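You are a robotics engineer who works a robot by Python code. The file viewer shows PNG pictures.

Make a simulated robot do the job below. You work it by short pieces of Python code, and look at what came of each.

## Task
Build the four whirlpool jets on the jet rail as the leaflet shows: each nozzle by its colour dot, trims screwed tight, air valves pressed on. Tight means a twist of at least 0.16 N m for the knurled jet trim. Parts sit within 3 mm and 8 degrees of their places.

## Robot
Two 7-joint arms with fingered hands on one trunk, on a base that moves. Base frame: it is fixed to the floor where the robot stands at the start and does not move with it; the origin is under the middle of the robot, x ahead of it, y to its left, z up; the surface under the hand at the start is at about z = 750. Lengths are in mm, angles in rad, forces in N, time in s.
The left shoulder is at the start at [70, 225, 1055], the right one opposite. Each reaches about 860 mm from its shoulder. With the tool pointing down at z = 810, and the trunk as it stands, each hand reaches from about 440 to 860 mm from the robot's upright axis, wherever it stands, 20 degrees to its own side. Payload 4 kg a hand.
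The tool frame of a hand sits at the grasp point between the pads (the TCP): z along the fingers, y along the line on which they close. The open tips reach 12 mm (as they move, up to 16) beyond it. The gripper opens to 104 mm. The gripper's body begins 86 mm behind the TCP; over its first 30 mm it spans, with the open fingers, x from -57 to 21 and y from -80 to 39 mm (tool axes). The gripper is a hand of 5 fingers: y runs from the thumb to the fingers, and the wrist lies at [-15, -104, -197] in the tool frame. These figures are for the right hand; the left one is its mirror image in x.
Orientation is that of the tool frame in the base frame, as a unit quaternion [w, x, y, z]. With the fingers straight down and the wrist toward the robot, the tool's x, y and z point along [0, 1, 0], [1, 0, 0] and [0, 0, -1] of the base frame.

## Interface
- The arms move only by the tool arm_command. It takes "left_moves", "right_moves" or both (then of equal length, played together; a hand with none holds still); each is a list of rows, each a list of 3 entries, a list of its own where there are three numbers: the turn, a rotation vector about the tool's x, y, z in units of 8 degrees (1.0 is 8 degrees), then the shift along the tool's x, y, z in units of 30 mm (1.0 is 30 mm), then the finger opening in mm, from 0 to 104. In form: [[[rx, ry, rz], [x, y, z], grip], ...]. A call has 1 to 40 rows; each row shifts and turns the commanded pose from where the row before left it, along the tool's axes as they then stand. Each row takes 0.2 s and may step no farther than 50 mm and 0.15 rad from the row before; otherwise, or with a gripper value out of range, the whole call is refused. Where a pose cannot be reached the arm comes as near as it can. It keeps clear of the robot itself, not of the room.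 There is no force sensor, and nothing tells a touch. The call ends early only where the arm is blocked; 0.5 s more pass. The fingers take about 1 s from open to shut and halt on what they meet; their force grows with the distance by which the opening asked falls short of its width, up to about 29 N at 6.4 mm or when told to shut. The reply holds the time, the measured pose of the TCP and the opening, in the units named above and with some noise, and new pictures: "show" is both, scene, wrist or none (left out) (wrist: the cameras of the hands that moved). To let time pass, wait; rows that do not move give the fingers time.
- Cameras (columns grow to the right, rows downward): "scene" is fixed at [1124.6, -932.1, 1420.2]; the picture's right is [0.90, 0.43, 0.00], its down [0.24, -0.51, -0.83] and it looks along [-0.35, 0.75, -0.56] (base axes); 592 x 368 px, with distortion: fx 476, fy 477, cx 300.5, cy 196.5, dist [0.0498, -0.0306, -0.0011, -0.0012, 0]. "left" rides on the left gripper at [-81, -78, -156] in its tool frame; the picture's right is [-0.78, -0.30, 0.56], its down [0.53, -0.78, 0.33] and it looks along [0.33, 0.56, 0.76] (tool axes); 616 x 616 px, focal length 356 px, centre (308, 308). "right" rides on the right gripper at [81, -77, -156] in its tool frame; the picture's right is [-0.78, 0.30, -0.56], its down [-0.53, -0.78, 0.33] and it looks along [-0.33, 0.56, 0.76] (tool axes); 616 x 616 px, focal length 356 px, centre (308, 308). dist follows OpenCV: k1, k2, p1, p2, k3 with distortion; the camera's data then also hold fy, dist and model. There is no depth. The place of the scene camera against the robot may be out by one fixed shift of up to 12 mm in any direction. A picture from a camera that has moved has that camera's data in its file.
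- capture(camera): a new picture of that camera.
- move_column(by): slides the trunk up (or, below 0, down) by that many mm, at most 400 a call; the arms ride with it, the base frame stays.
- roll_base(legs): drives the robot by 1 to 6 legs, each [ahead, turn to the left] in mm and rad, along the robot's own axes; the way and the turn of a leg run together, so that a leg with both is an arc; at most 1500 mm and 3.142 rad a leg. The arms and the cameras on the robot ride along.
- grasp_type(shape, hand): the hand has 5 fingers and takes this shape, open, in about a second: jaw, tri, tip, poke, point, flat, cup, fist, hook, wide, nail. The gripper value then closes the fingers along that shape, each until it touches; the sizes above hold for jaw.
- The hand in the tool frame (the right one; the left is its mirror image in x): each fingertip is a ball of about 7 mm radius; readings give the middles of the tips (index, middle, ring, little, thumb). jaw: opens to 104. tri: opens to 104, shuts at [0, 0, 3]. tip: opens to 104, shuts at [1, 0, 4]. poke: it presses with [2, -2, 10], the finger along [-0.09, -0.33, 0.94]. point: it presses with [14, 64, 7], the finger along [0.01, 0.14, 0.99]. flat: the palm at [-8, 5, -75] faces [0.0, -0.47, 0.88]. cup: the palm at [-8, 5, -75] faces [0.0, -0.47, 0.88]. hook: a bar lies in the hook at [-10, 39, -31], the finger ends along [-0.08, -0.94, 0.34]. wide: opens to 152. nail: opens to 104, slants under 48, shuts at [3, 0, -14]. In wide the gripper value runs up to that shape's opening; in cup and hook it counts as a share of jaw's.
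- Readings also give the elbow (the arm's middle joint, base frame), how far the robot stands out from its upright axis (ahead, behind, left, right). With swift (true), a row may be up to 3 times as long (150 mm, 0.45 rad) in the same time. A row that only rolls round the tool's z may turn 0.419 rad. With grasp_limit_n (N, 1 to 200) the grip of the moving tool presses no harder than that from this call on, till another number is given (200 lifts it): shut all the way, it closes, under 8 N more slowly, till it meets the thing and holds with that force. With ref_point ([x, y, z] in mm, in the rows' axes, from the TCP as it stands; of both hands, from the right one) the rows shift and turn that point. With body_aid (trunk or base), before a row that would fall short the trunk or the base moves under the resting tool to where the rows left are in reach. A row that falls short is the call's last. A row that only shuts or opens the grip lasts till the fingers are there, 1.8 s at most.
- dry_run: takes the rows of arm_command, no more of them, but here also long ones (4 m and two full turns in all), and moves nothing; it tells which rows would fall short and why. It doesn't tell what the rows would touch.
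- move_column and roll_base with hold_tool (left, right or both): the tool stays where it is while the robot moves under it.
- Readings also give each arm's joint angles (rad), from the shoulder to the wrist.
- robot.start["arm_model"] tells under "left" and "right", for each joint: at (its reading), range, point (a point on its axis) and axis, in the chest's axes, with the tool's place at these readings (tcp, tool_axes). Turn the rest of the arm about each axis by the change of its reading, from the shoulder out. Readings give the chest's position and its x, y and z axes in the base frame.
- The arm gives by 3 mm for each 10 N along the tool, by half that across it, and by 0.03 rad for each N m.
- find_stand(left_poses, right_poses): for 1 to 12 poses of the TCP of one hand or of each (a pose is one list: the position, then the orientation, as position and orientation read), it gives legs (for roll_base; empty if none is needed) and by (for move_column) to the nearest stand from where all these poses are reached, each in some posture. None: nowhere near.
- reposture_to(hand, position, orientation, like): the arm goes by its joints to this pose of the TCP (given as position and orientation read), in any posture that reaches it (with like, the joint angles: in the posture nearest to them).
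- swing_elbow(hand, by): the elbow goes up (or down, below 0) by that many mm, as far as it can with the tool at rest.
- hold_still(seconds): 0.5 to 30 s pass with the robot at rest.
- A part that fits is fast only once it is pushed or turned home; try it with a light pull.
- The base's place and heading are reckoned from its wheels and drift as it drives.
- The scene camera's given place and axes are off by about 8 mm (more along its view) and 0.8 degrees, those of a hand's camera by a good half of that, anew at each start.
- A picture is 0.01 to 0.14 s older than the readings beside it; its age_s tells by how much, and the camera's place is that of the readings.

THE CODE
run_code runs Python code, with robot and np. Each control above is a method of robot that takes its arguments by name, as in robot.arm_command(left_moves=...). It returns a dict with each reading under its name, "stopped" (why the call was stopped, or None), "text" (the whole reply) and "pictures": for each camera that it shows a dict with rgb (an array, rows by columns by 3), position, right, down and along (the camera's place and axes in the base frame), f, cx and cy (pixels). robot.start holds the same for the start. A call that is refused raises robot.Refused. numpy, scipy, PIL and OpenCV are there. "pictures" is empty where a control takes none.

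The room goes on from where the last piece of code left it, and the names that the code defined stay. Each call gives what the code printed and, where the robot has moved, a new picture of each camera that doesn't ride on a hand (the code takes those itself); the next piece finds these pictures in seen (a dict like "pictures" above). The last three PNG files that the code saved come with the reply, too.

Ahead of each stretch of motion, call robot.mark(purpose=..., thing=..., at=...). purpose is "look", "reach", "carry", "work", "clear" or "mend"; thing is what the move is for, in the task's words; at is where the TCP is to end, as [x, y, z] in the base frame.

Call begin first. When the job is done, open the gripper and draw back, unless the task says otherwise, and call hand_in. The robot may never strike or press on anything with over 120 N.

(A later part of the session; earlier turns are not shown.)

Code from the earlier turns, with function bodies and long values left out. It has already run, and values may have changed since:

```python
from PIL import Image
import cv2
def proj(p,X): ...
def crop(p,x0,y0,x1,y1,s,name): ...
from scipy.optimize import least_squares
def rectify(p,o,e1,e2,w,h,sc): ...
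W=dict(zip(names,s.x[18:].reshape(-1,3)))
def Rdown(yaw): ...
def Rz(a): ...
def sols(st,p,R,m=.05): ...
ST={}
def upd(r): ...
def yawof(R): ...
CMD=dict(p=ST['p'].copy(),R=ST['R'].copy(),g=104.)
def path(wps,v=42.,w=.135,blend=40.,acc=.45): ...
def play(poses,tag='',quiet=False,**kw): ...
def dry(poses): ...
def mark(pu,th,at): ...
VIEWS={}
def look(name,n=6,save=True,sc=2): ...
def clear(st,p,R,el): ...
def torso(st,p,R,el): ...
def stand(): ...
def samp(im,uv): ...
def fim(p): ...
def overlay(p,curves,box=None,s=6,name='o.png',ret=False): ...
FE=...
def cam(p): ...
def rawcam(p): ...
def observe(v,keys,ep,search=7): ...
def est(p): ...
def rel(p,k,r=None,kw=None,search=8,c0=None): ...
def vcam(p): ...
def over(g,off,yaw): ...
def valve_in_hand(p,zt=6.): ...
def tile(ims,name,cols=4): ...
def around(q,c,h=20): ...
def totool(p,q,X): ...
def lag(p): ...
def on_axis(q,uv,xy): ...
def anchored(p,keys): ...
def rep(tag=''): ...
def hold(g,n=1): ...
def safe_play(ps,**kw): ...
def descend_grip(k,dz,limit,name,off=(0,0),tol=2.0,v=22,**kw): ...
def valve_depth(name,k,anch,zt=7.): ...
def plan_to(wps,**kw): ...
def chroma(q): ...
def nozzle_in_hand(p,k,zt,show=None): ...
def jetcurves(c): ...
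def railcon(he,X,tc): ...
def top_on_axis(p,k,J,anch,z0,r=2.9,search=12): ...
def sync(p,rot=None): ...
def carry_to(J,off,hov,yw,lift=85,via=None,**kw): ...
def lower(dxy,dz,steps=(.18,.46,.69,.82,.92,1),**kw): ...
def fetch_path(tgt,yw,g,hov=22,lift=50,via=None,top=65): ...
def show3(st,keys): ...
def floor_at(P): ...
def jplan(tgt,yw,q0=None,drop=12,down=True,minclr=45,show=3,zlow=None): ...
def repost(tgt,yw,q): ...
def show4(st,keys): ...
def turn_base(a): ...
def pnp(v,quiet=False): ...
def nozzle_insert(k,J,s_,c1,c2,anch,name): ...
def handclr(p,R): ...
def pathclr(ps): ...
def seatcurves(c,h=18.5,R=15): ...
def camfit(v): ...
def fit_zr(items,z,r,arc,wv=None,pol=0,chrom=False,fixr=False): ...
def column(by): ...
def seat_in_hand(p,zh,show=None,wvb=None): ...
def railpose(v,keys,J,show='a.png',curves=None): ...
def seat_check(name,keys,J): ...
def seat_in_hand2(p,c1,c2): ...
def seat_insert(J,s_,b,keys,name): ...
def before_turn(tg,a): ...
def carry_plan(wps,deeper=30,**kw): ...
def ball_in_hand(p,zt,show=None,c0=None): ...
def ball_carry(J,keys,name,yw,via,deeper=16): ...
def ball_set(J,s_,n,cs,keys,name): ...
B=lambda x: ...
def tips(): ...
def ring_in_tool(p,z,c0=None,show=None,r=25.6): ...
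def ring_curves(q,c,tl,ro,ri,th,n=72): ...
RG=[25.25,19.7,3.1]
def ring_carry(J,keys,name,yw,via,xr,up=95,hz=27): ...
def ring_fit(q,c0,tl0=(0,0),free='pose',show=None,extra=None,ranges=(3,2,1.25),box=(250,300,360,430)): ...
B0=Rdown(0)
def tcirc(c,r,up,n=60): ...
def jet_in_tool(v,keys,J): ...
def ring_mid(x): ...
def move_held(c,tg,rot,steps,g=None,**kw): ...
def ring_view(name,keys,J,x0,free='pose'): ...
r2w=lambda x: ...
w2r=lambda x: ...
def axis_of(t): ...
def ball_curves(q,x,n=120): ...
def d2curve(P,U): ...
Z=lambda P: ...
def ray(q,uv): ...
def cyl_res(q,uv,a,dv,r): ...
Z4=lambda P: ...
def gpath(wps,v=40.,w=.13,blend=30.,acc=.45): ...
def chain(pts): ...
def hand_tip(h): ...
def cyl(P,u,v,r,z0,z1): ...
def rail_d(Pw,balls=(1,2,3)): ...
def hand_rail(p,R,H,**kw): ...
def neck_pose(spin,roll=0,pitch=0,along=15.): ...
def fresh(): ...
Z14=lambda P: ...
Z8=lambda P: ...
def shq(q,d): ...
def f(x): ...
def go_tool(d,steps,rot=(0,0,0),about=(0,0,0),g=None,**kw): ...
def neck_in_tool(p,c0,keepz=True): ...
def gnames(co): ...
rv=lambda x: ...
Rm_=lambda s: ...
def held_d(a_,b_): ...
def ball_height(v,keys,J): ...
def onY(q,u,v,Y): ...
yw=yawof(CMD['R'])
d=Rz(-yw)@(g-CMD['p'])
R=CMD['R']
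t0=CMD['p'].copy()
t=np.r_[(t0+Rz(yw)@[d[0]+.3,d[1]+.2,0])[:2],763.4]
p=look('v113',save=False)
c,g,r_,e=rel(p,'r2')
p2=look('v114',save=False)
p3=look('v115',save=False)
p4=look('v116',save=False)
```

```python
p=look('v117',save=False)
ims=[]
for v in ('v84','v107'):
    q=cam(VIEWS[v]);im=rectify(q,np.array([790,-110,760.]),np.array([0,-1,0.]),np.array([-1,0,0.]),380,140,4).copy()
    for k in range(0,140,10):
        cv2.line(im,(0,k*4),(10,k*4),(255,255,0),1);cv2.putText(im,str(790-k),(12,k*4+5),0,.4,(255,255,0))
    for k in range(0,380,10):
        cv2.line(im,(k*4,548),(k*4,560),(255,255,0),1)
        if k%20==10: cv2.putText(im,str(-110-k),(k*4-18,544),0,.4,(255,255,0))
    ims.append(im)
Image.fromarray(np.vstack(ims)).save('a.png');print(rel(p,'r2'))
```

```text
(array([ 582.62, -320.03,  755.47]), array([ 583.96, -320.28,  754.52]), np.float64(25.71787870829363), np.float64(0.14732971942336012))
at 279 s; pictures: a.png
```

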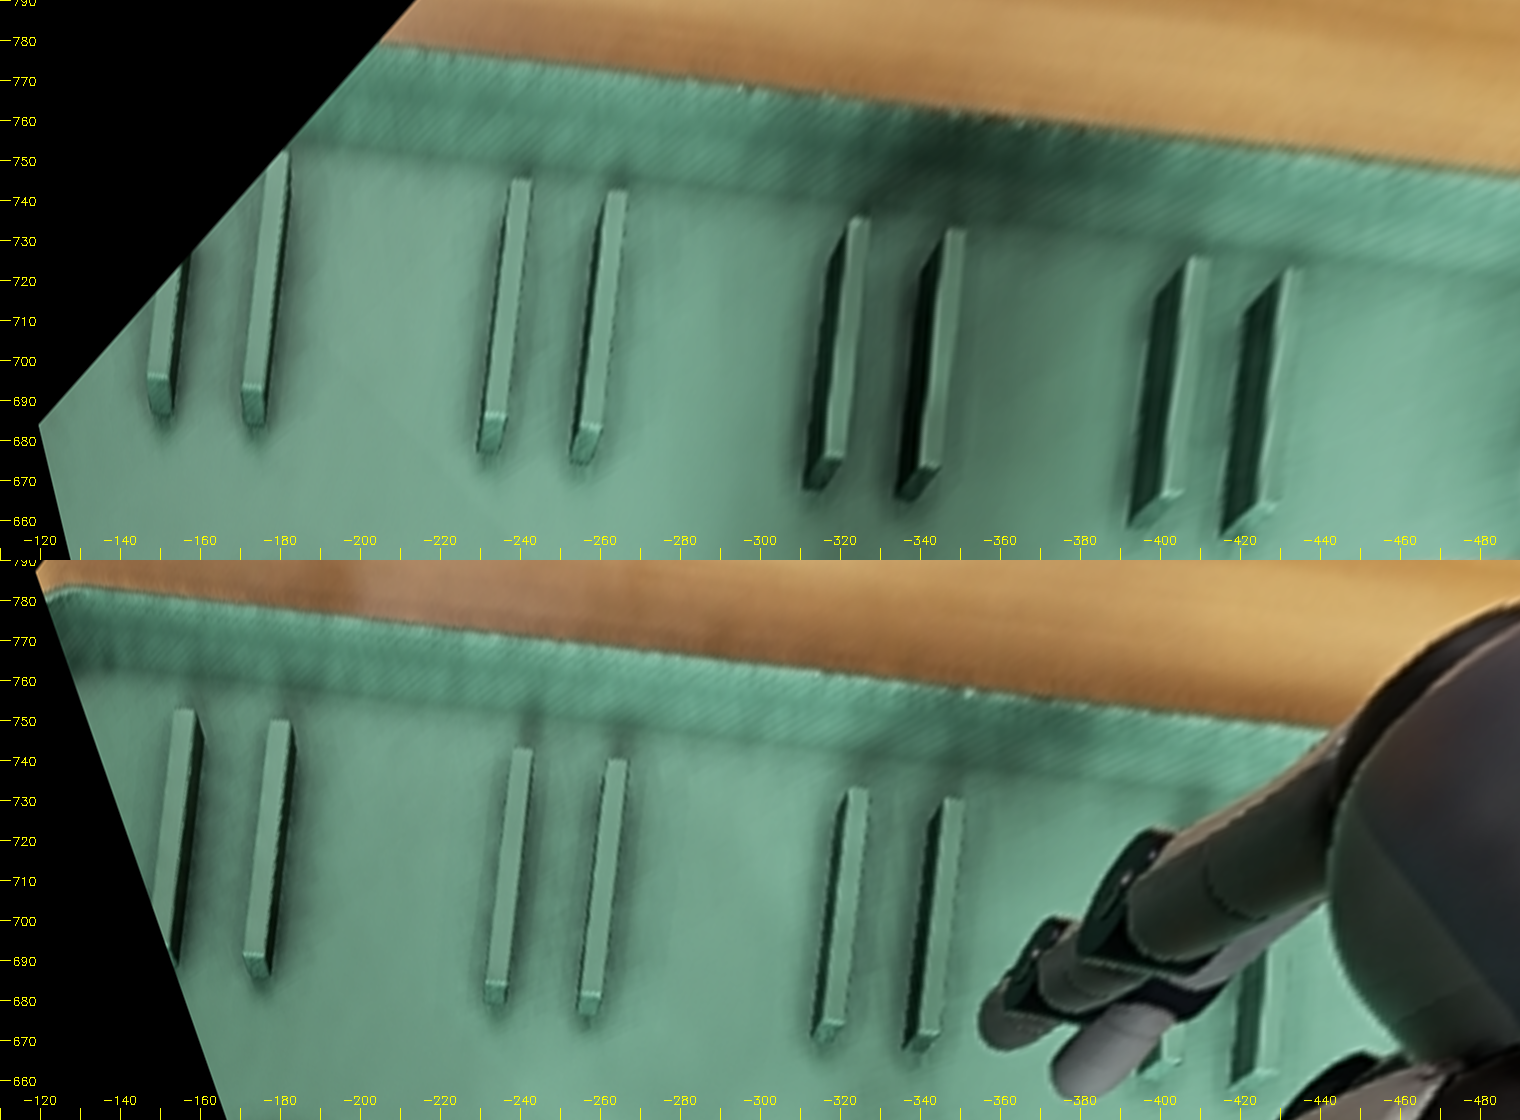

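```python
dr=np.array([.993,-.118,0])
for k_,n_ in (('p1',[692.7,-162.8]),('p2',[683.2,-245.5]),('p3',[672.7,-329.5]),('p4',[662.7,-413])): W[k_]=np.r_[n_,761.2]+25*dr
st=stand();st2=(st[0],st[1],.96,st[3])
for k_,z in (('p1',768),('p2',768),('p3',768),('p4',768),('r4',748),('r1',748)):
    for s_t in (st,st2):
        o=''
        for yw_ in np.radians(np.arange(-100,101,10)):
            Qs,Es=sols(s_t,np.r_[W[k_][:2],z],Rdown(yw_),.1);ok=[clear(s_t,np.r_[W[k_][:2],z],Rdown(yw_),e_)>40 and torso(s_t,np.r_[W[k_][:2],z],Rdown(yw_),e_)>10 for e_ in Es[::3]]
            o+='%3d'%(3*sum(ok))
        print(k_,'%.2f'%s_t[2],o)
print('       ',''.join('%3d'%a_ for a_ in np.arange(-10,11)))
q=cam(VIEWS['v83']);im=rectify(q,np.array([480,-190,756.4]),np.array([0,-1,0.]),np.array([-1,0,0.]),140,110,7).copy()
for k in range(0,110,10): cv2.line(im,(0,k*7),(10,k*7),(255,255,0),1);cv2.putText(im,str(480-k),(12,k*7+5),0,.4,(255,255,0))
for k in range(0,140,10): cv2.line(im,(k*7,0),(k*7,10),(255,255,0),1);cv2.putText(im,str(-190-k),(k*7-18,24),0,.4,(255,255,0))
Image.fromarray(im).save('a.png')
```

```text
p1 0.51  36 36 42 45 39 42 42 48 54 60 66 69 72 75 78 81 78 75 75 72 69
p1 0.96  42 48 51 48 48 42 45 48 54 66 84 96 93 96114114114117102 81 66
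p2 0.51  42 63 63 63 66 66 69 72 72 78 90 93 90 84 90 81 81 78 75 72 69
p2 0.96  78 75 69 69 78 96 96 99102102102 99102 96 87 81 81 75 72 72 66
p3 0.51  72 75 78 75 78 78 93 93 93 90 93 90 99 99 99 93102 90 81 75 72
p3 0.96 120123 99 99108105105 99 81 75 66 60 54 51 48 51 63 81102108111
p4 0.51  78 84 84 93 96 99 96 99 99 99114123129126114102 99 96 96  0  0
p4 0.96 102105 90 90 78 69 66 57 54 45 45 51 63 78105156  0  0  0  0  0
r4 0.51  18 33 36 39 24 18 18 15  9 12 12 15 18 24 27 33 39 42 39 39 36
r4 0.96  15 12  9  9 12 15 15 12  6  3  0  0  0  3 12 15 18 21 21 18 15
r1 0.51   0  0  0  0  0  0  0  0  0  0  0  0 57 63 75 81 75 63 57 51 48
r1 0.96   0  0  0  0  0  0  0  0  0  0  0  0 36 42 42 39 36 33 36 39 33
        -10 -9 -8 -7 -6 -5 -4 -3 -2 -1  0  1  2  3  4  5  6  7  8  9 10
at 279 s; pictures: a.png
```

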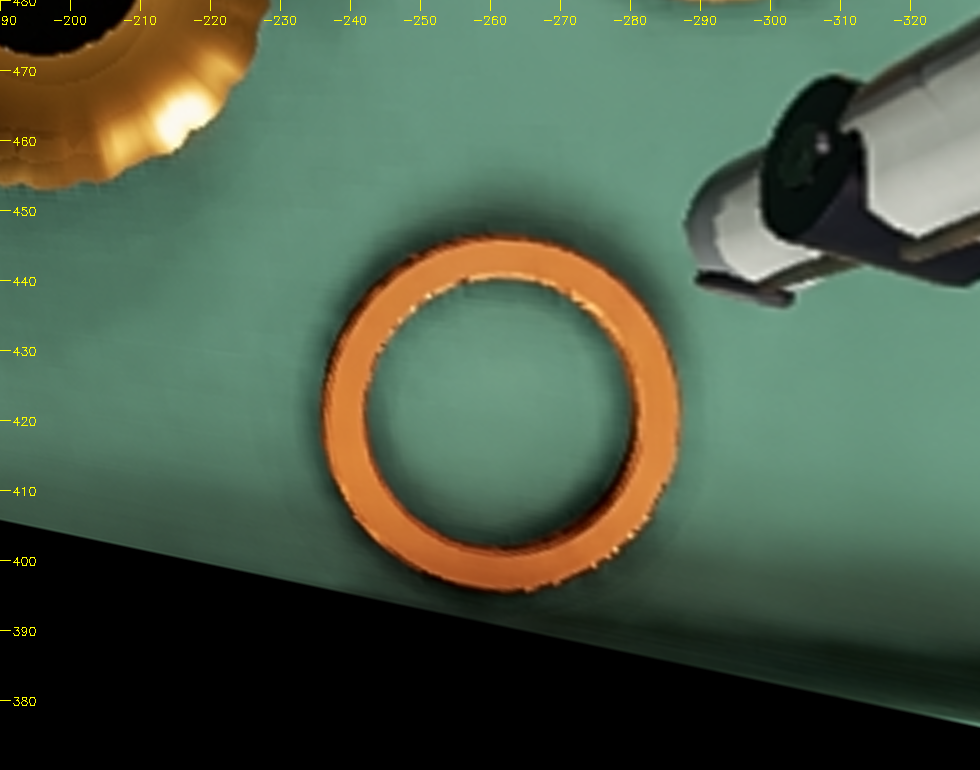

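```python
def nail_pick(k,name,yw=None):
    """from a hover view (last one), pinch 49: down to the tray, check, shut"""
    p=VIEWS[list(VIEWS)[-1]];c,g,r_,e=rel(p,k);assert e<.3 and abs(r_-25.6)<.5,(r_,e);W[k][:2]=c[:2];yw=yawof(CMD['R'])
    t=g+[0,0,-6.2-1.6]-Rz(yw)@[0,.5,0];t0=CMD['p'].copy()
    play(path([(np.r_[t[:2],t[2]+9],yw,49),(t,yw,49)],v=12,blend=4,acc=.5),quiet=True)
    p=look(name+'a',save=False);c,g,r_,e=rel(p,k);d=Rz(-yw)@(g-CMD['p']);print('ring in tool',d,'z',est(p)[0][2],tips()[[0,4]].ravel())
    if np.linalg.norm(d[:2]-[0,.5])>2.6 or not 4.9<d[2]<7.5: crop(p,220,270,400,490,5,'a.png');raise RuntimeError('off')
    play(hold(0),grasp_limit_n=5,quiet=True);print(tips()[[0,4]].ravel(),ST['g'])
    p2=look(name+'b',save=False);x=ring_fit(vcam(p2),[2,.4,6.5],free='xy')
    tile([cv2.resize(x_['rgb'][300:450,250:380],None,fx=5,fy=5,interpolation=cv2.INTER_CUBIC) for x_ in(p,p2)],'a.png');return x
mark('reach','orange gasket',W['r2']+[0,0,-6])
W['r2'][:2]=[582.6,-320]
r=upd(robot.grasp_type(shape='nail',hand='right'));CMD['g']=104
c,g,r_,e=rel(p,'r2');yw=yawof(CMD['R'])
play(path([(g+[0,0,14],yw,49)],v=12),quiet=True,grasp_limit_n=20)
p=look('v118',save=False);print(tips()[[0,4]].ravel())
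xr=nail_pick('r2','v119')
```

```text
[ 30.6   1.   12.2 -32.9   1.3  10. ]
ring in tool [-0.82  0.75  6.32] z 749.1446908553353 [ 31.2   1.   13.1 -31.    0.   13.8]
[ 29.5   0.9  14.3 -30.1   1.4  15.6] 43.4
ring c [2.3  0.59 6.5 ] tilt deg [0. 0.] [25.25 19.7   3.1 ] n 35 e 0.19
at 283 s; pictures: scene, a.png
```

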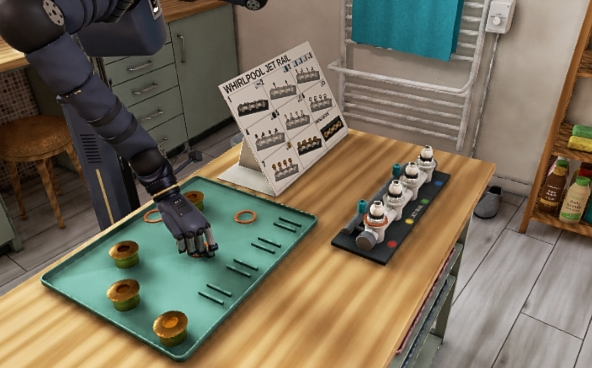

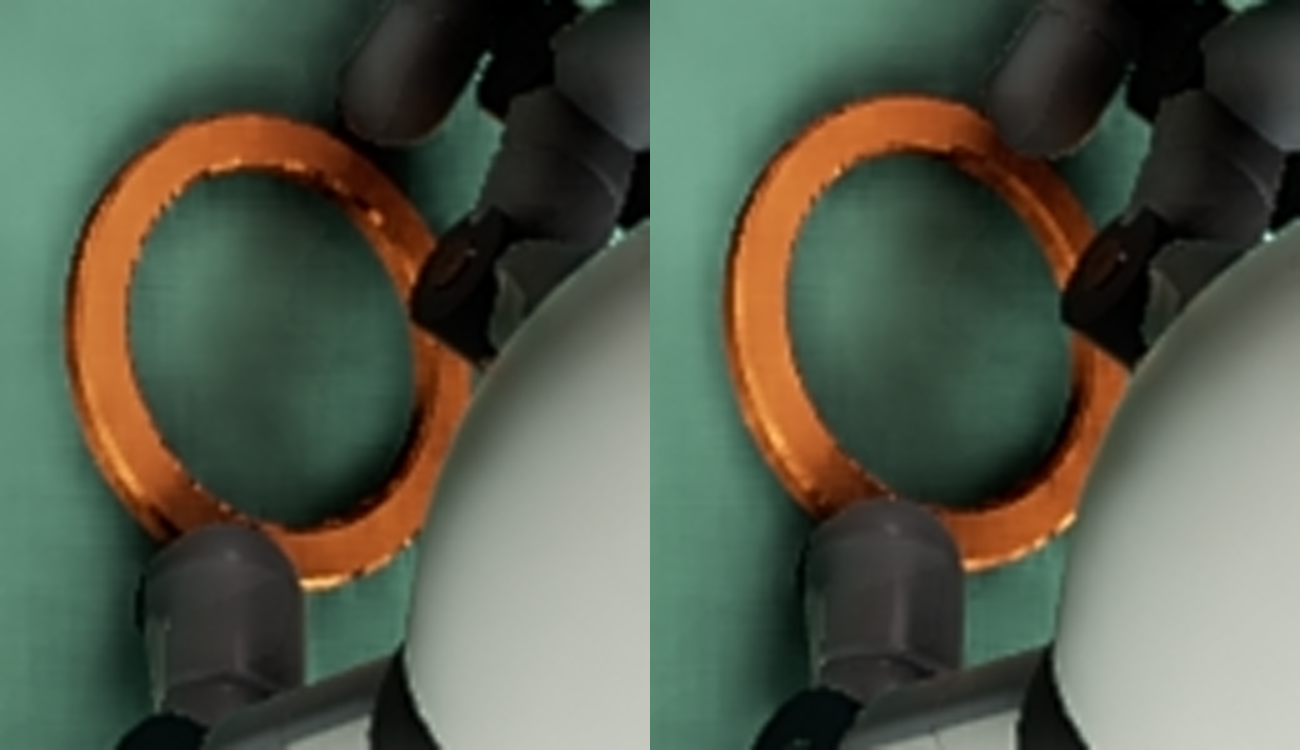

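```python
def to_ribs(k,yw,name,xr,via=(),lz=1.6):
    mark('carry','orange gasket',W[k]+[0,0,-3.5])
    t=CMD['p'].copy();y0=yawof(CMD['R']);tg=over(W[k],[xr[0],xr[1],3.6],yw)-[0,0,lz]
    ps=[(t+[0,0,z],CMD['R'],0) for z in(5,13)];keep=dict(CMD);CMD['p']=ps[-1][0]
    ps+=path([(t+[0,0,30],y0,0)]+list(via)+[(tg+[0,0,20],yw,0),(tg,yw,0)],v=30,blend=14,acc=.35);CMD.update(keep)
    txt=dry(ps);assert txt.startswith('every row'),txt;assert pathclr(ps)>15,pathclr(ps)
    play(ps);p=look(name,save=False);x=ring_fit(vcam(p),xr[:3],[0,0],show='a.png',box=(235,290,380,440));t_,R_=est(p);c=t_+(R_@B0.T)@x[:3];print('ring top at',c,'off',c-W[k],tips()[[0,4]].ravel());return x,c
xr,c=to_ribs('p3',-.3,'v120',xr)
```

```text
t=285.3 p [ 695.3 -333.4  758.1] err [ 0.1 -1.1  2.1] [-0.5  0.1  0. ] yaw -17 g 43.4 elbow [ 436. -400. 1209.] q [ 0.78  1.61 -1.73  1.67  0.24 -0.53  1.98] clr 157 cz 1214 
ring c [2.48 0.78 6.09] tilt deg [-1.9  2. ] [25.25 19.7   3.1 ] n 37 e 0.12
ring top at [ 697.42 -331.82  764.13] off [-0.11  0.63  2.93] [ 29.5   0.9  14.3 -28.8   0.7  15. ]
at 285 s; pictures: scene, a.png
```

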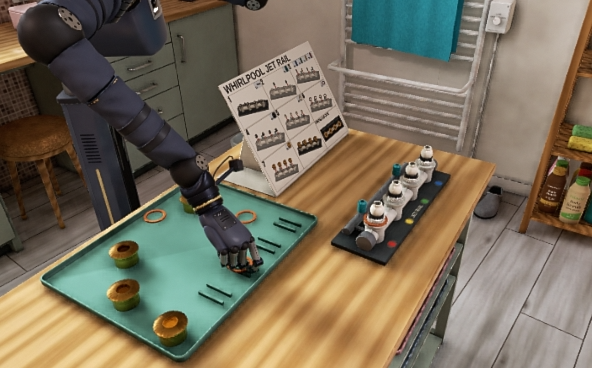

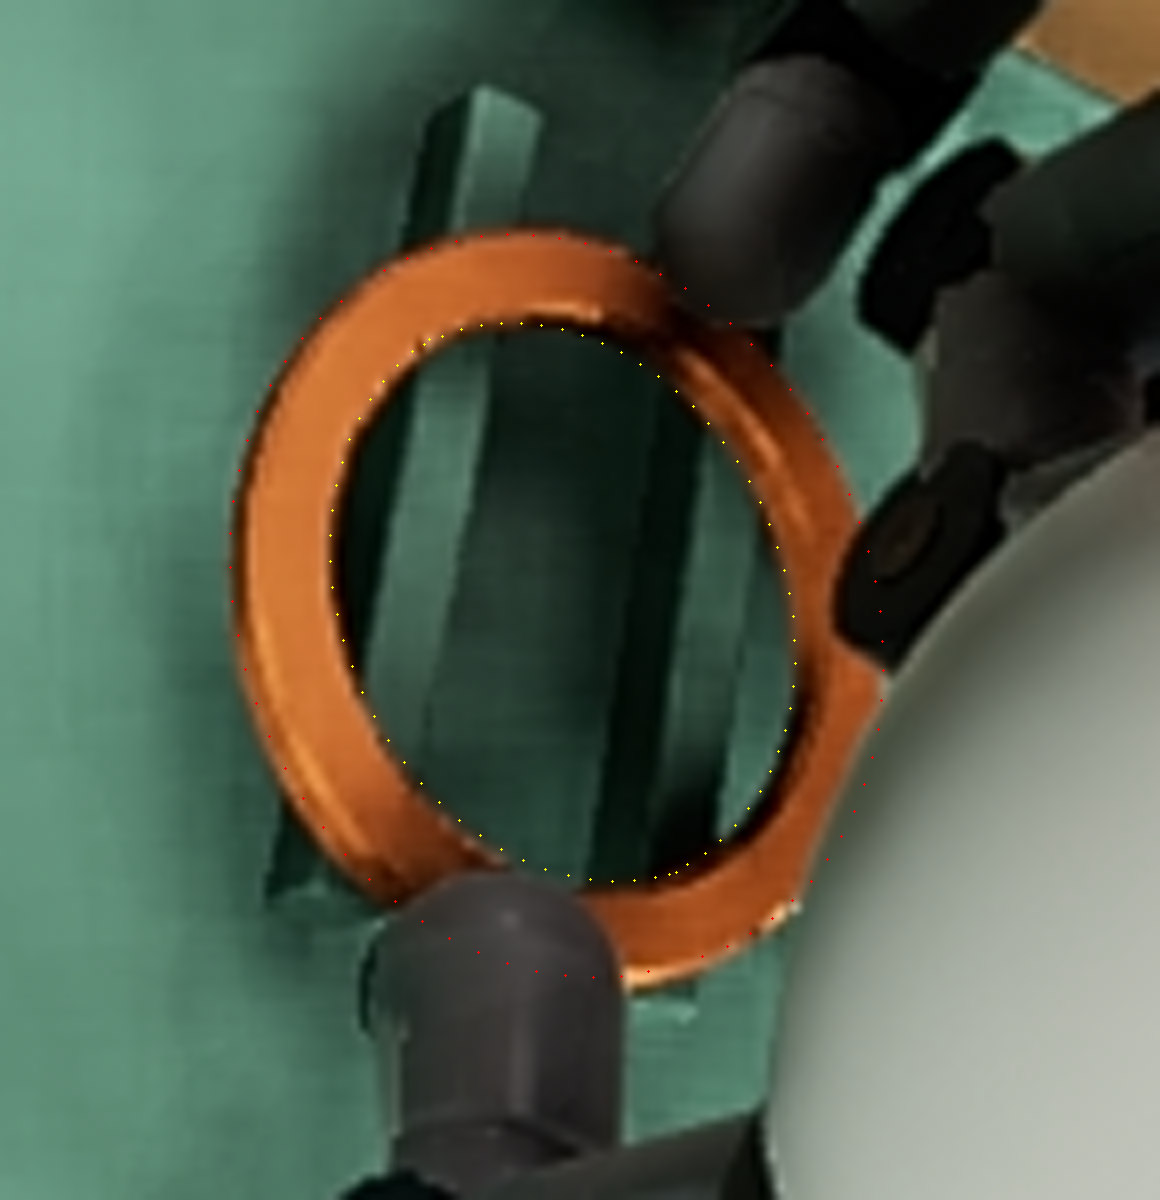

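```python
W['r4'][:2]=[421,-261.5];s=W['r4']
def plan_from(first,wps,**kw):
    keep=dict(CMD);CMD['p'],CMD['R'],CMD['g']=first[-1];ps=list(first)+path(wps,**kw);CMD.update(keep);return ps
t=CMD['p'].copy();y0=yawof(CMD['R'])
for y_ in (-1.35,-1.25,1.3):
    ps=plan_from(hold(49),[(t+[0,0,35],y0,49),([540,-295,812],(y0+2*y_)/3,49),(s+[3,-1,50],y_,49),(s+[0,0,16],y_,49)],blend=25)
    txt=dry(ps+[(s+[0,0,-8],Rdown(y_),49)]);print(y_,len(ps),pathclr(ps),txt[:400])
```

```text
-1.35 12 87.99318376742275 right hand would fall short: row 11, 12, 13 (row 11: joint 3, 7 at its end (1 is at the shoulder); short by 24.0 mm and 0.052 rad; another posture of the arm reaches the last pose; with body_aid the robot looks for a place from which the rows are in reach)
right fingertips at the last pose, as now bent (base frame): [[428.0, -290.0, 762.0], [411.0, -261.0, 805.0], [395.0, -261.0, 812.0], [383.0, -
-1.25 12 85.20554194880542 right hand would fall short: row 11, 12, 13 (row 11: joint 3, 7 at its end (1 is at the shoulder); short by 18.0 mm and 0.035 rad; another posture of the arm reaches the last pose; with body_aid the robot looks for a place from which the rows are in reach)
right fingertips at the last pose, as now bent (base frame): [[431.0, -289.0, 762.0], [411.0, -262.0, 805.0], [395.0, -264.0, 812.0], [384.0, -
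1.3 16 157.46568197357252 every row is in reach
right fingertips at the last pose, as now bent (base frame): [[428.0, -234.0, 762.0], [429.0, -267.0, 805.0], [444.0, -274.0, 812.0], [455.0, -278.0, 817.0], [412.0, -289.0, 763.0]]
at 285 s; pictures: scene
```

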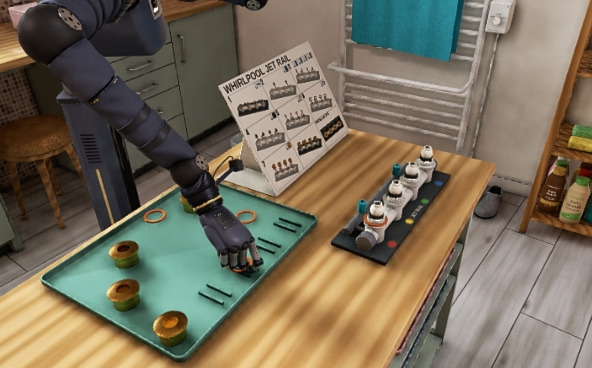

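```python
y_=1.25
mark('clear','orange gasket',t+[0,0,30])
play(hold(49),quiet=True,grasp_limit_n=20)
mark('reach','orange gasket',s+[0,0,-6])
ps=carry_plan([(t+[0,0,38],y0+.05,49),([540,-300,815],(y0+2*y_)/3,49),(s+[3,-2,55],y_,49),(s+[0,0,16],y_,49)],deeper=24,blend=25)
play(ps);p=look('v121');print(rel(p,'r4'),lag(p),tips()[[0,4]].ravel())
```

```text
t=289.7 p [ 421.6 -261.3  773.8] err [0.6 0.2 2.3] [-0.5 -0.2  0.3] yaw 72 g 49.1 elbow [ 258. -443. 1234.] q [ 1.36  2.16 -2.46  2.02 -0.66  0.37  1.17] clr 193 cz 1216 
(array([ 421.74, -258.99,  755.5 ]), array([ 420.83, -259.01,  752.83]), np.float64(25.500559927449206), np.float64(0.17223041330477243)) [0.91 0.02 2.68] [ 32.6   1.8  12.6 -32.1   0.9  14.1]
at 290 s; pictures: scene, w.png
```

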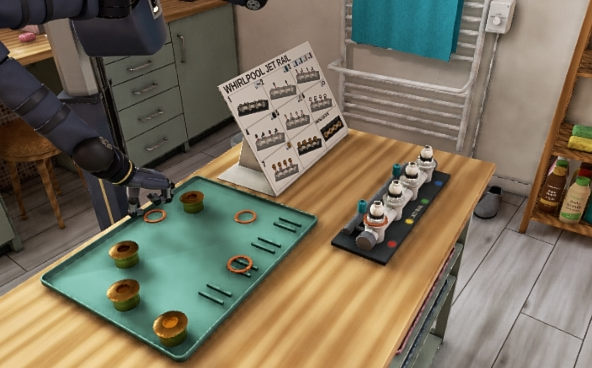

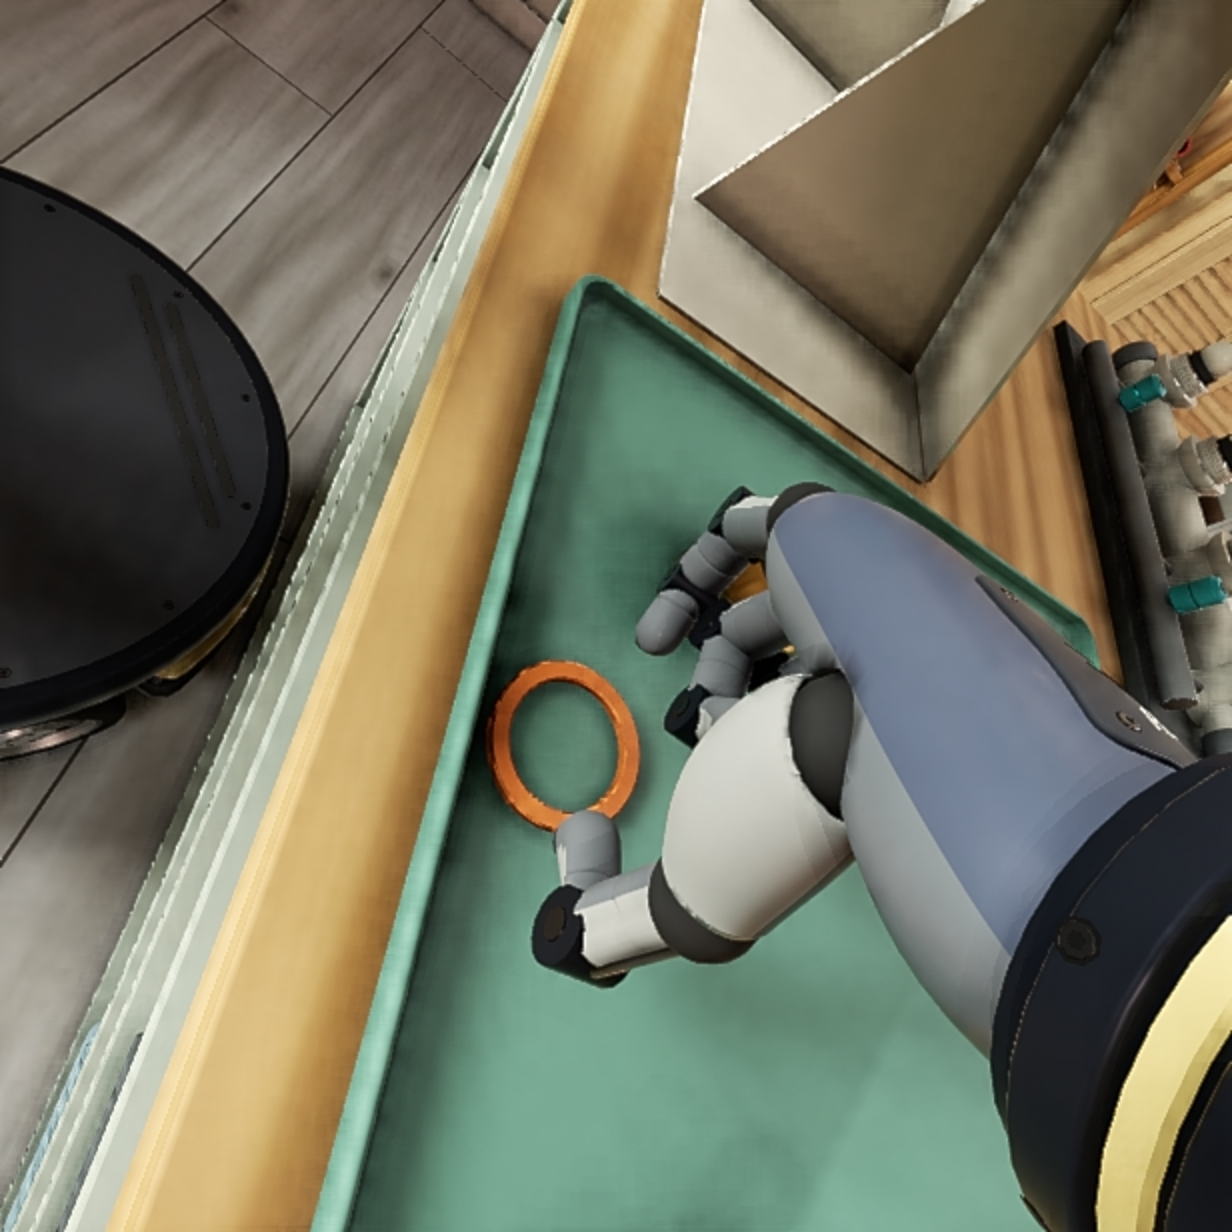

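```python
xr=nail_pick('r4','v122')
assert 41<ST['g']<46 and np.linalg.norm(xr[:2]-[2.2,.5])<2.5
t=CMD['p'].copy()
xr,c=to_ribs('p2',1.0,'v123',xr,via=[(t+[8,-3,60],1.25,0),([560,-262,806],1.12,0)],lz=1.8)
```

```text
ring in tool [0.66 0.9  5.97] z 749.537031272465 [ 32.7   1.1  14.4 -32.5   0.3  13.6]
[ 28.9   0.8  13.9 -30.1   0.6  15.6] 43.7
ring c [2.43 0.61 6.5 ] tilt deg [0. 0.] [25.25 19.7   3.1 ] n 23 e 0.91
 t=295.3 p [ 706.2 -250.6  758.1] err [-1.   0.2  2.3] [-0.4  0.1 -0. ] yaw 57 g 43.8 elbow [ 451. -381. 1184.] q [ 0.64  1.49 -1.48  1.34 -0.32  0.46  1.49] clr 139 cz 1220 
ring c [1.66 0.85 8.41] tilt deg [8.9 3.7] [25.25 19.7   3.1 ] n 52 e 0.38
ring top at [ 706.95 -249.56  766.22] off [-1.08 -1.11  5.02] [ 28.9   0.8  13.9 -28.6   1.1  15.2]
at 295 s; pictures: scene, a.png
```

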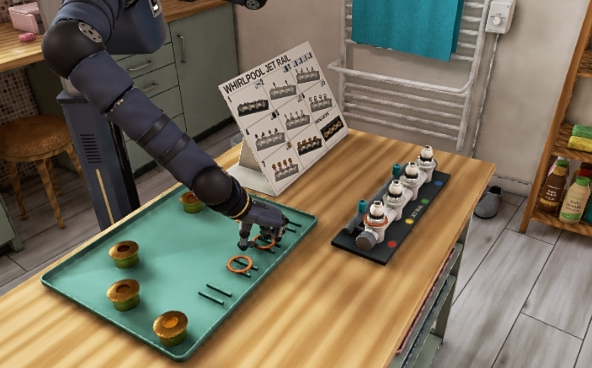

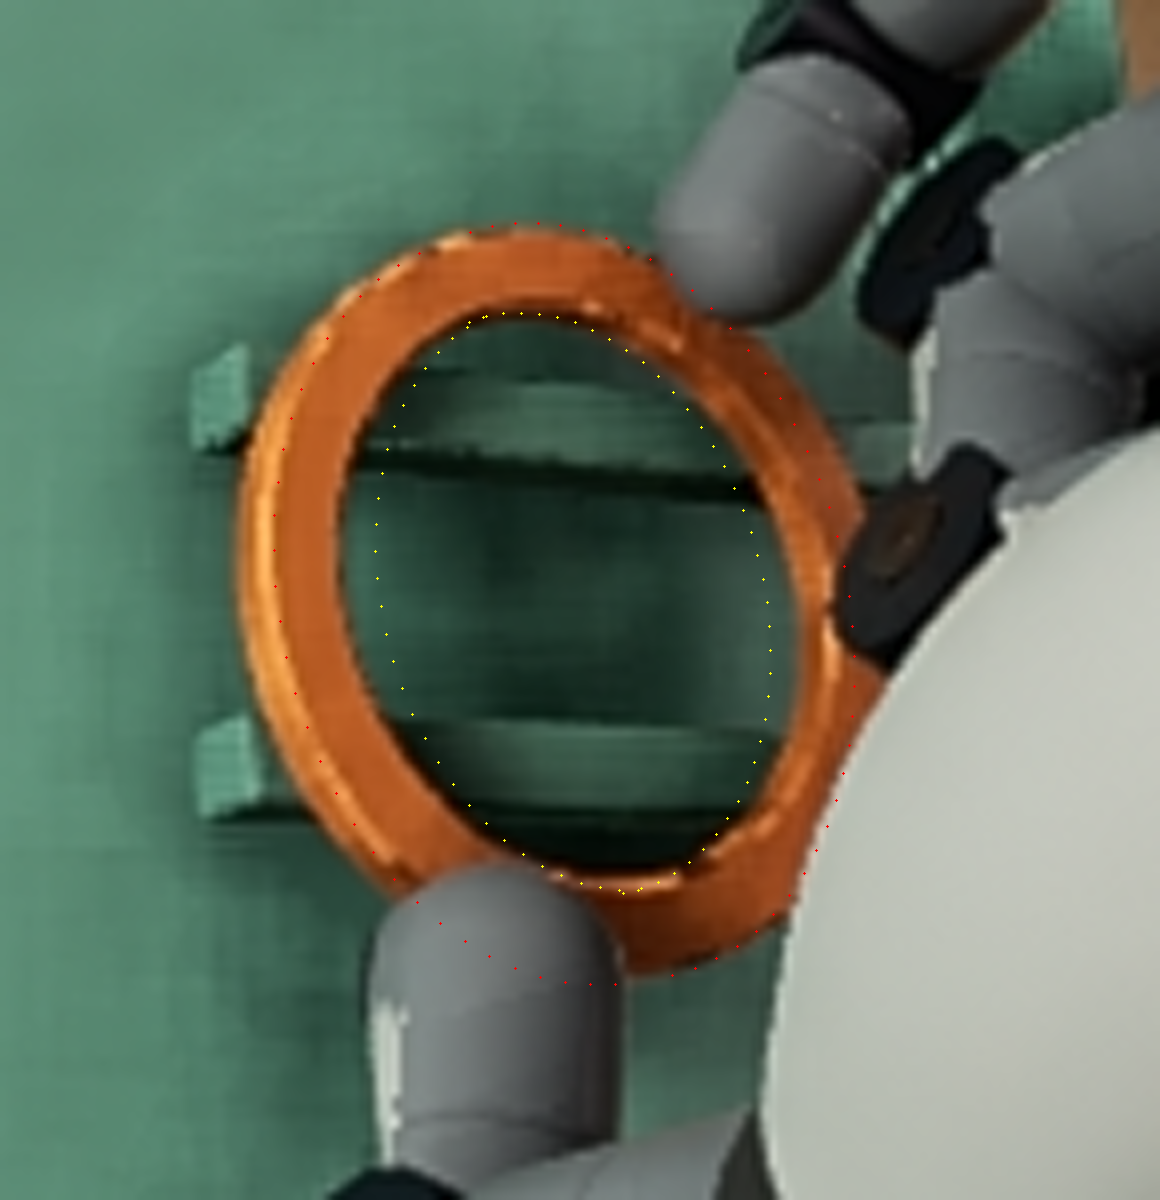

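```python
t=CMD['p'].copy();y0=yawof(CMD['R']);s=W['r1'];y_=1.0
mark('clear','orange gasket',t+[0,0,25])
play(hold(49),quiet=True,grasp_limit_n=20)
mark('reach','orange gasket',s+[0,0,-6])
ps=carry_plan([(t+[0,0,30],y0,49),(s+[4,-3,32],y_,49),(s+[0,0,15],y_,49)],deeper=24,blend=16,v=32);print(pathclr(ps));assert pathclr(ps)>25
play(ps);p=look('v124',save=False);print(rel(p,'r1'),lag(p),tips()[[0,4]].ravel())
xr=nail_pick('r1','v125')
assert 41<ST['g']<46
os_=Image.open('a.png');os_.save('b.png')
xr,c=to_ribs('p1',1.0,'v126',np.r_[2.3,.6,6.5,0,0,RG],lz=1.9)
```

```text
56.17256673617469
 t=298.1 p [ 617.9 -176.1  769.9] err [ 0.2  0.9 -0.6] [-0.5  0.  -0. ] yaw 57 g 49.4 elbow [ 435. -395. 1217.] q [ 0.54  1.61 -1.47  1.82 -0.64  0.09  1.82] clr 49 cz 1220 
(array([ 618.02, -175.6 ,  755.5 ]), array([ 617.66, -175.84,  755.83]), np.float64(25.95534231018283), np.float64(0.24692630126788673)) [ 0.36  0.25 -0.33] [ 31.1   1.6  13.2 -31.9   1.6  14.4]
ring in tool [1.14 1.37 5.17] z 750.326255480456 [ 31.1   1.6  13.2 -31.9   1.6  14.4]
[ 29.5   0.7  14.3 -29.8   1.5  15.1] 43.1
ring c [ 1.76 -0.08  6.5 ] tilt deg [0. 0.] [25.25 19.7   3.1 ] n 38 e 0.57
 t=302.3 p [ 717.9 -167.6  757.2] err [1.1 0.4 1.5] [-0.4 -0.1 -0. ] yaw 57 g 43.2 elbow [ 466. -374. 1158.] q [ 0.51  1.4  -1.21  1.45 -0.91  0.37  2.06] clr 79 cz 1220 
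ring c [ 2.44 -0.1   5.6 ] tilt deg [ 4.1 -0.1] [25.25 19.7   3.1 ] n 33 e 0.50
ring top at [ 719.81 -166.22  763.3 ] off [ 2.29 -0.47  2.1 ] [ 30.    1.7  13.9 -28.9   2.2  14.2]
at 302 s; pictures: scene, b.png, a.png
```

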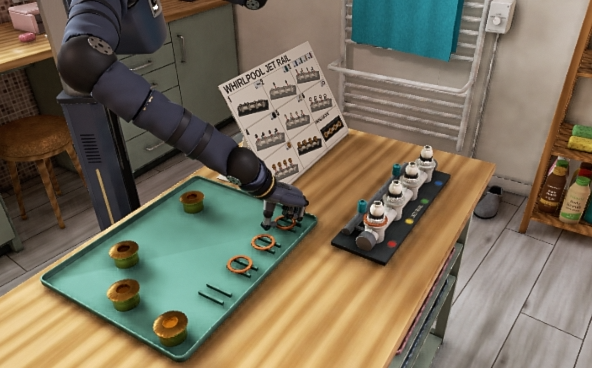

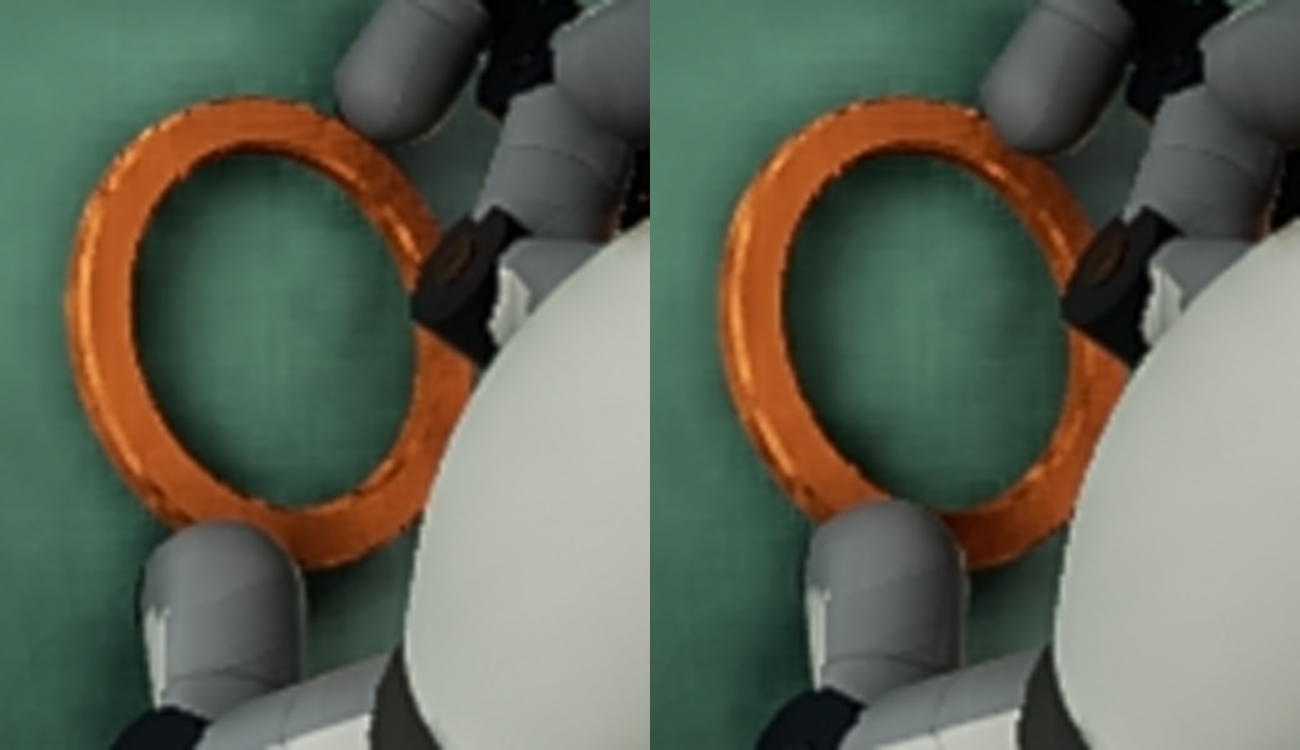

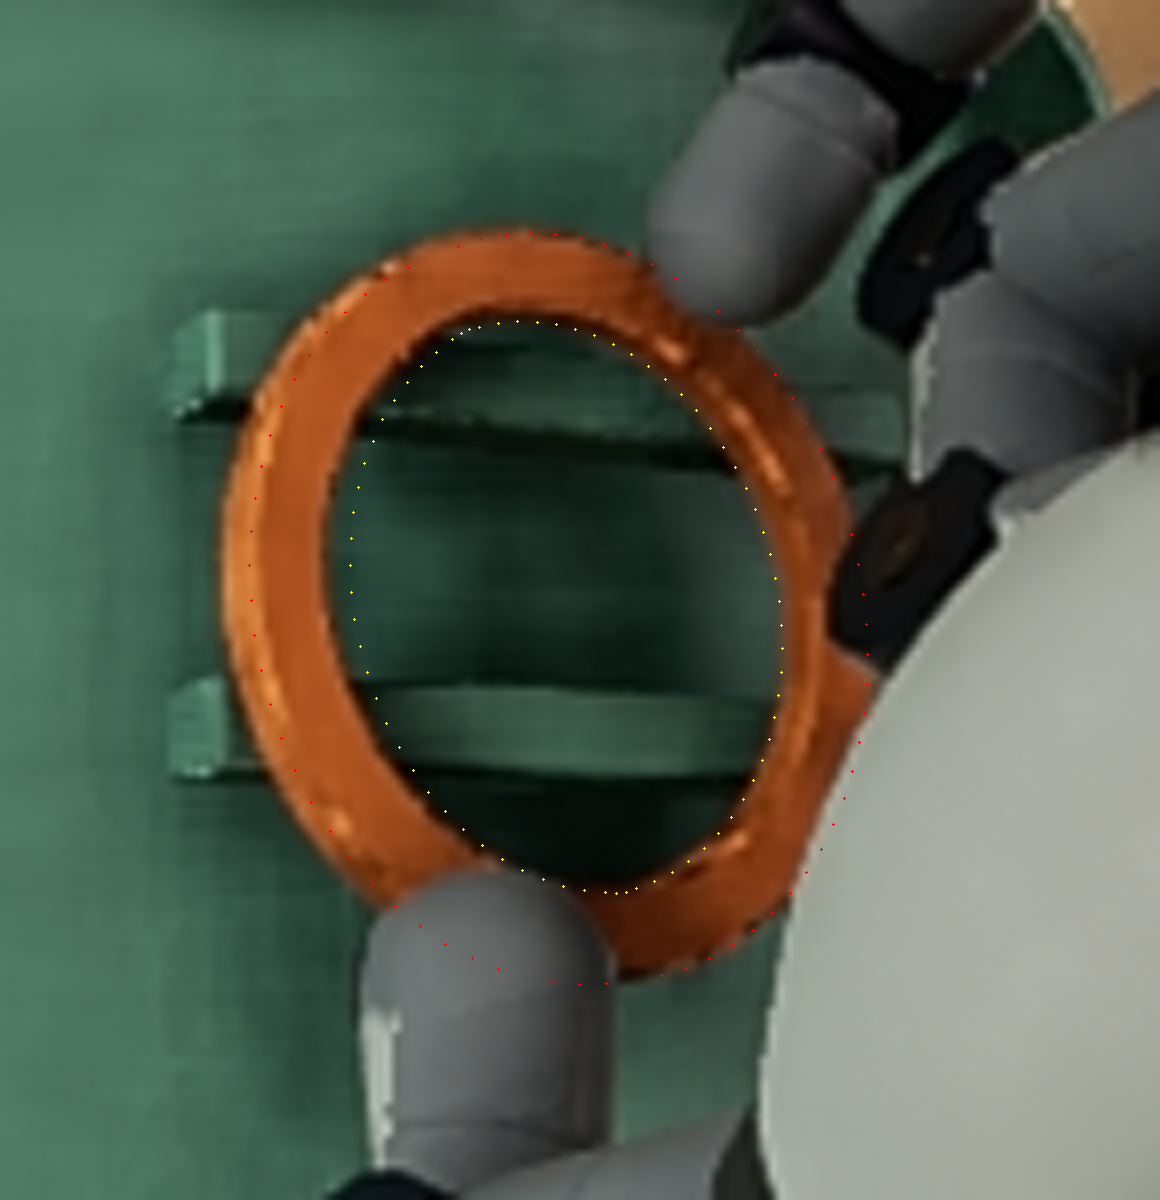

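```python
def ring_fit(q,c0,tl0=(0,0),free='pose',show=None,extra=None,ranges=(3,2,1.25),box=(250,300,360,430),quiet=False):
    im=fim(q);x=np.r_[c0,tl0,RG].astype(float);idx={'pose':[0,1,2,3,4],'shape':[0,1,5,6,7],'xy':[0,1],'xyz':[0,1,2],'roll':[0,1,3],'tilt':[0,1,3,4]}[free];sc=255. if im.max()>2 else 1.
    def cur(x): return [proj(q,C) for C in ring_curves(q,x[:3],x[3:5],*x[5:])]
    red=lambda z:(z[...,0]-z[...,1])/(z.sum(-1)+.04*sc)
    for rg in ranges:
        U=cur(x);N=[];E=[];Wt=[];ss=np.arange(-rg,rg+.01,.125)
        for k,u in enumerate(U):
            t=np.roll(u,-1,0)-np.roll(u,1,0);nr=np.c_[t[:,1],-t[:,0]];nr/=np.linalg.norm(nr,axis=1)[:,None]
            nr*=np.sign(((u-u.mean(0))*nr).sum(1))[:,None]*(1 if k==0 else -1)
            P=u[:,None]+ss[None,:,None]*nr[:,None];n3=nr[:,None]
            G=np.linalg.norm(samp(im,P+.6*n3)-samp(im,P-.6*n3),axis=-1);a=samp(im,P-1.5*n3);b=samp(im,P+1.5*n3)
            ok=(red(a)>.17)&(red(b)<np.minimum(.17,red(a)-.09))&(b.mean(-1)>.12*sc);i=(G*ok).argmax(1);j=np.arange(len(u))
            good=ok[j,i]&(G[j,i]>.08*sc)&(i>0)&(i<len(ss)-1)&(G[j,i]>=G[j,np.clip(i-1,0,len(ss)-1)])&(G[j,i]>=G[j,np.clip(i+1,0,len(ss)-1)])
            N.append(nr);E.append(P[j,i]);Wt.append(good*1.)
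        N,E,Wt=np.vstack(N),np.vstack(E),np.concatenate(Wt)
        def f(y):
            z=x.copy();z[idx]=y;return ((np.vstack(cur(z))-E)*N).sum(1)*Wt
        s=least_squares(f,x[idx],loss='cauchy',f_scale=.3);x[idx]=s.x
    if not quiet: print('ring c',x[:3].round(2),'tilt deg',np.degrees(x[3:5]).round(1),x[5:].round(2),'n',int(Wt.sum()),'e %.2f'%np.median(np.abs(s.fun[Wt>0])))
    if show: overlay(q,ring_curves(q,x[:3],x[3:5],*x[5:])+(extra or []),box=list(box),s=8,name=show)
    return x
for v,z in(('v86',-.86),('v85',-6.33),('v84',-19.1),('v108',-16.9),('v121',-17.8)): ring_fit(vcam(VIEWS[v]),[2 if v=='v121' else 0,.2,z],free='shape')
for v in ('v120','v123','v126','v90'): ring_fit(vcam(VIEWS[v]),[2.3,.6,6.5],[-.17 if v=='v90' else 0,0])
t=CMD['p'].copy();yw=yawof(CMD['R'])
mark('clear','orange gasket',t+[0,0,28])
play(hold(49),quiet=True,grasp_limit_n=20)
mark('reach','orange gasket',W['p1']+[0,0,7])
play(plan_to([(t+[0,0,12],yw,52),(t+[1,1.5,30],1.2,80)],v=20,blend=5),quiet=True)
r=upd(robot.grasp_type(shape='tri',hand='right'));CMD['g']=104
p=look('v127',save=False);W['g1']=W['p1']+[0,0,3.1];FE['g']=FE['r'];print(rel(p,'g1'),lag(p));crop(p,200,240,420,500,4,'a.png')
```

```text
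ring c [-0.88  0.42 -0.86] tilt deg [0. 0.] [25.46 19.26  2.17] n 88 e 0.17
ring c [ 0.08  0.87 -6.33] tilt deg [0. 0.] [24.99 19.96  4.  ] n 98 e 0.17
ring c [ -0.28  -0.17 -19.1 ] tilt deg [0. 0.] [25.23 19.61  2.93] n 103 e 0.13
ring c [  0.14  -0.92 -16.9 ] tilt deg [0. 0.] [25.25 19.79  3.25] n 109 e 0.17
ring c [  2.51   1.23 -17.8 ] tilt deg [0. 0.] [24.92 20.18  4.23] n 90 e 0.22
ring c [1.17 1.09 7.52] tilt deg [ 0.8 -0.5] [25.25 19.7   3.1 ] n 72 e 0.28
ring c [1.81 1.3  7.88] tilt deg [-0.7  1.4] [25.25 19.7   3.1 ] n 85 e 0.17
ring c [1.2  1.84 7.29] tilt deg [0.1 0.2] [25.25 19.7   3.1 ] n 77 e 0.20
ring c [2.26 0.55 6.68] tilt deg [-10.5   1.7] [25.25 19.7   3.1 ] n 94 e 0.20
(array([ 717.21, -166.94,  764.3 ]), array([ 716.35, -166.72,  764.57]), np.float64(25.48440470854409), np.float64(0.3186593096260054)) [ 0.86 -0.22 -0.27]
at 306 s; pictures: scene, a.png
```

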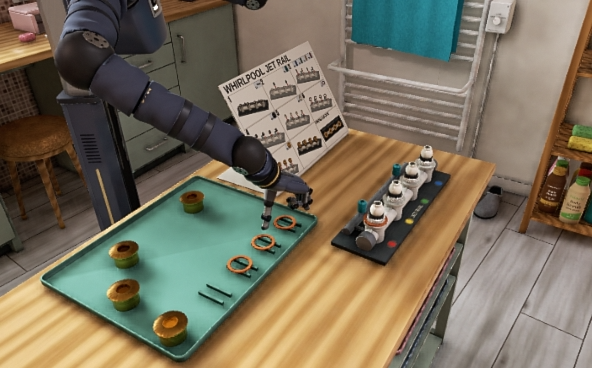

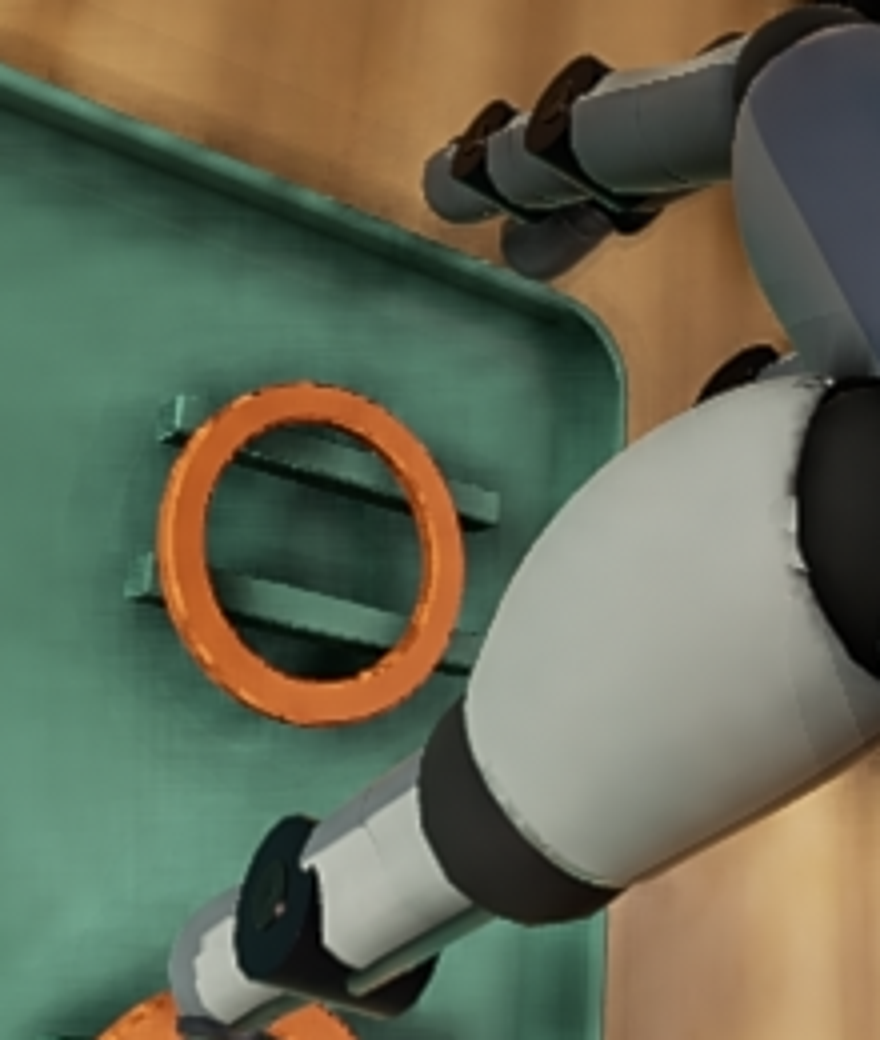

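```python
def tri_ring(k,name,first=()):
    p=VIEWS[list(VIEWS)[-1]];t_,R_=est(p);M=R_@B0.T;x=ring_fit(vcam(p),M.T@(rel(p,k)[0]-t_),free='xy');yw=yawof(CMD['R'])
    g=p['cp']+M@x[:3];t=g+[0,0,3.6]-Rz(yw)@[.6,0,0];t0=CMD['p'].copy()
    play(list(first)+[(np.r_[t[:2],t0[2]+(t[2]-t0[2])*s],CMD['R'],60) for s in(.15,.5,.85,1)],quiet=True)
    p=look(name+'a',save=False);t_,R_=est(p);z=764.3-t_[2];x=ring_fit(vcam(p),[.6,0,z],free='xy');print('TCP z',t_[2],tips()[[0,1,4]].ravel())
    if np.linalg.norm(x[:2]-[.6,0])>2.5 or not -5.8<z<-2.5: crop(p,220,270,400,490,5,'a.png');raise RuntimeError('off')
    play(hold(0,2),grasp_limit_n=8,quiet=True);print(tips()[[0,1,4]].ravel(),ST['g'])
    p2=look(name+'b',save=False);x=ring_fit(vcam(p2),x[:3],free='tilt')
    tile([cv2.resize(x_['rgb'][290:460,235:385],None,fx=5,fy=5,interpolation=cv2.INTER_CUBIC) for x_ in(p,p2)],'a.png');return x
xr=tri_ring('g1','v128',first=[(CMD['p'].copy(),CMD['R'],80),(CMD['p']-[0,0,1],CMD['R'],62)])
```

```text
ring c [ -0.29   1.03 -21.13] tilt deg [0. 0.] [25.25 19.7   3.1 ] n 93 e 0.24
ring c [ 1.98 -0.45 -4.24] tilt deg [0. 0.] [25.25 19.7   3.1 ] n 79 e 0.25
TCP z 768.535177613572 [ 36.9   8.1  -4.5  37.5  -8.8  -4.8 -37.8   0.1  -2.9]
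[ 29.    8.9  -4.2  28.4  -7.9  -3.9 -30.5   0.7  -3.1] 44.3
ring c [ 1.87 -0.95 -4.24] tilt deg [ 0.6 -0.3] [25.25 19.7   3.1 ] n 75 e 0.23
at 312 s; pictures: scene, a.png
```

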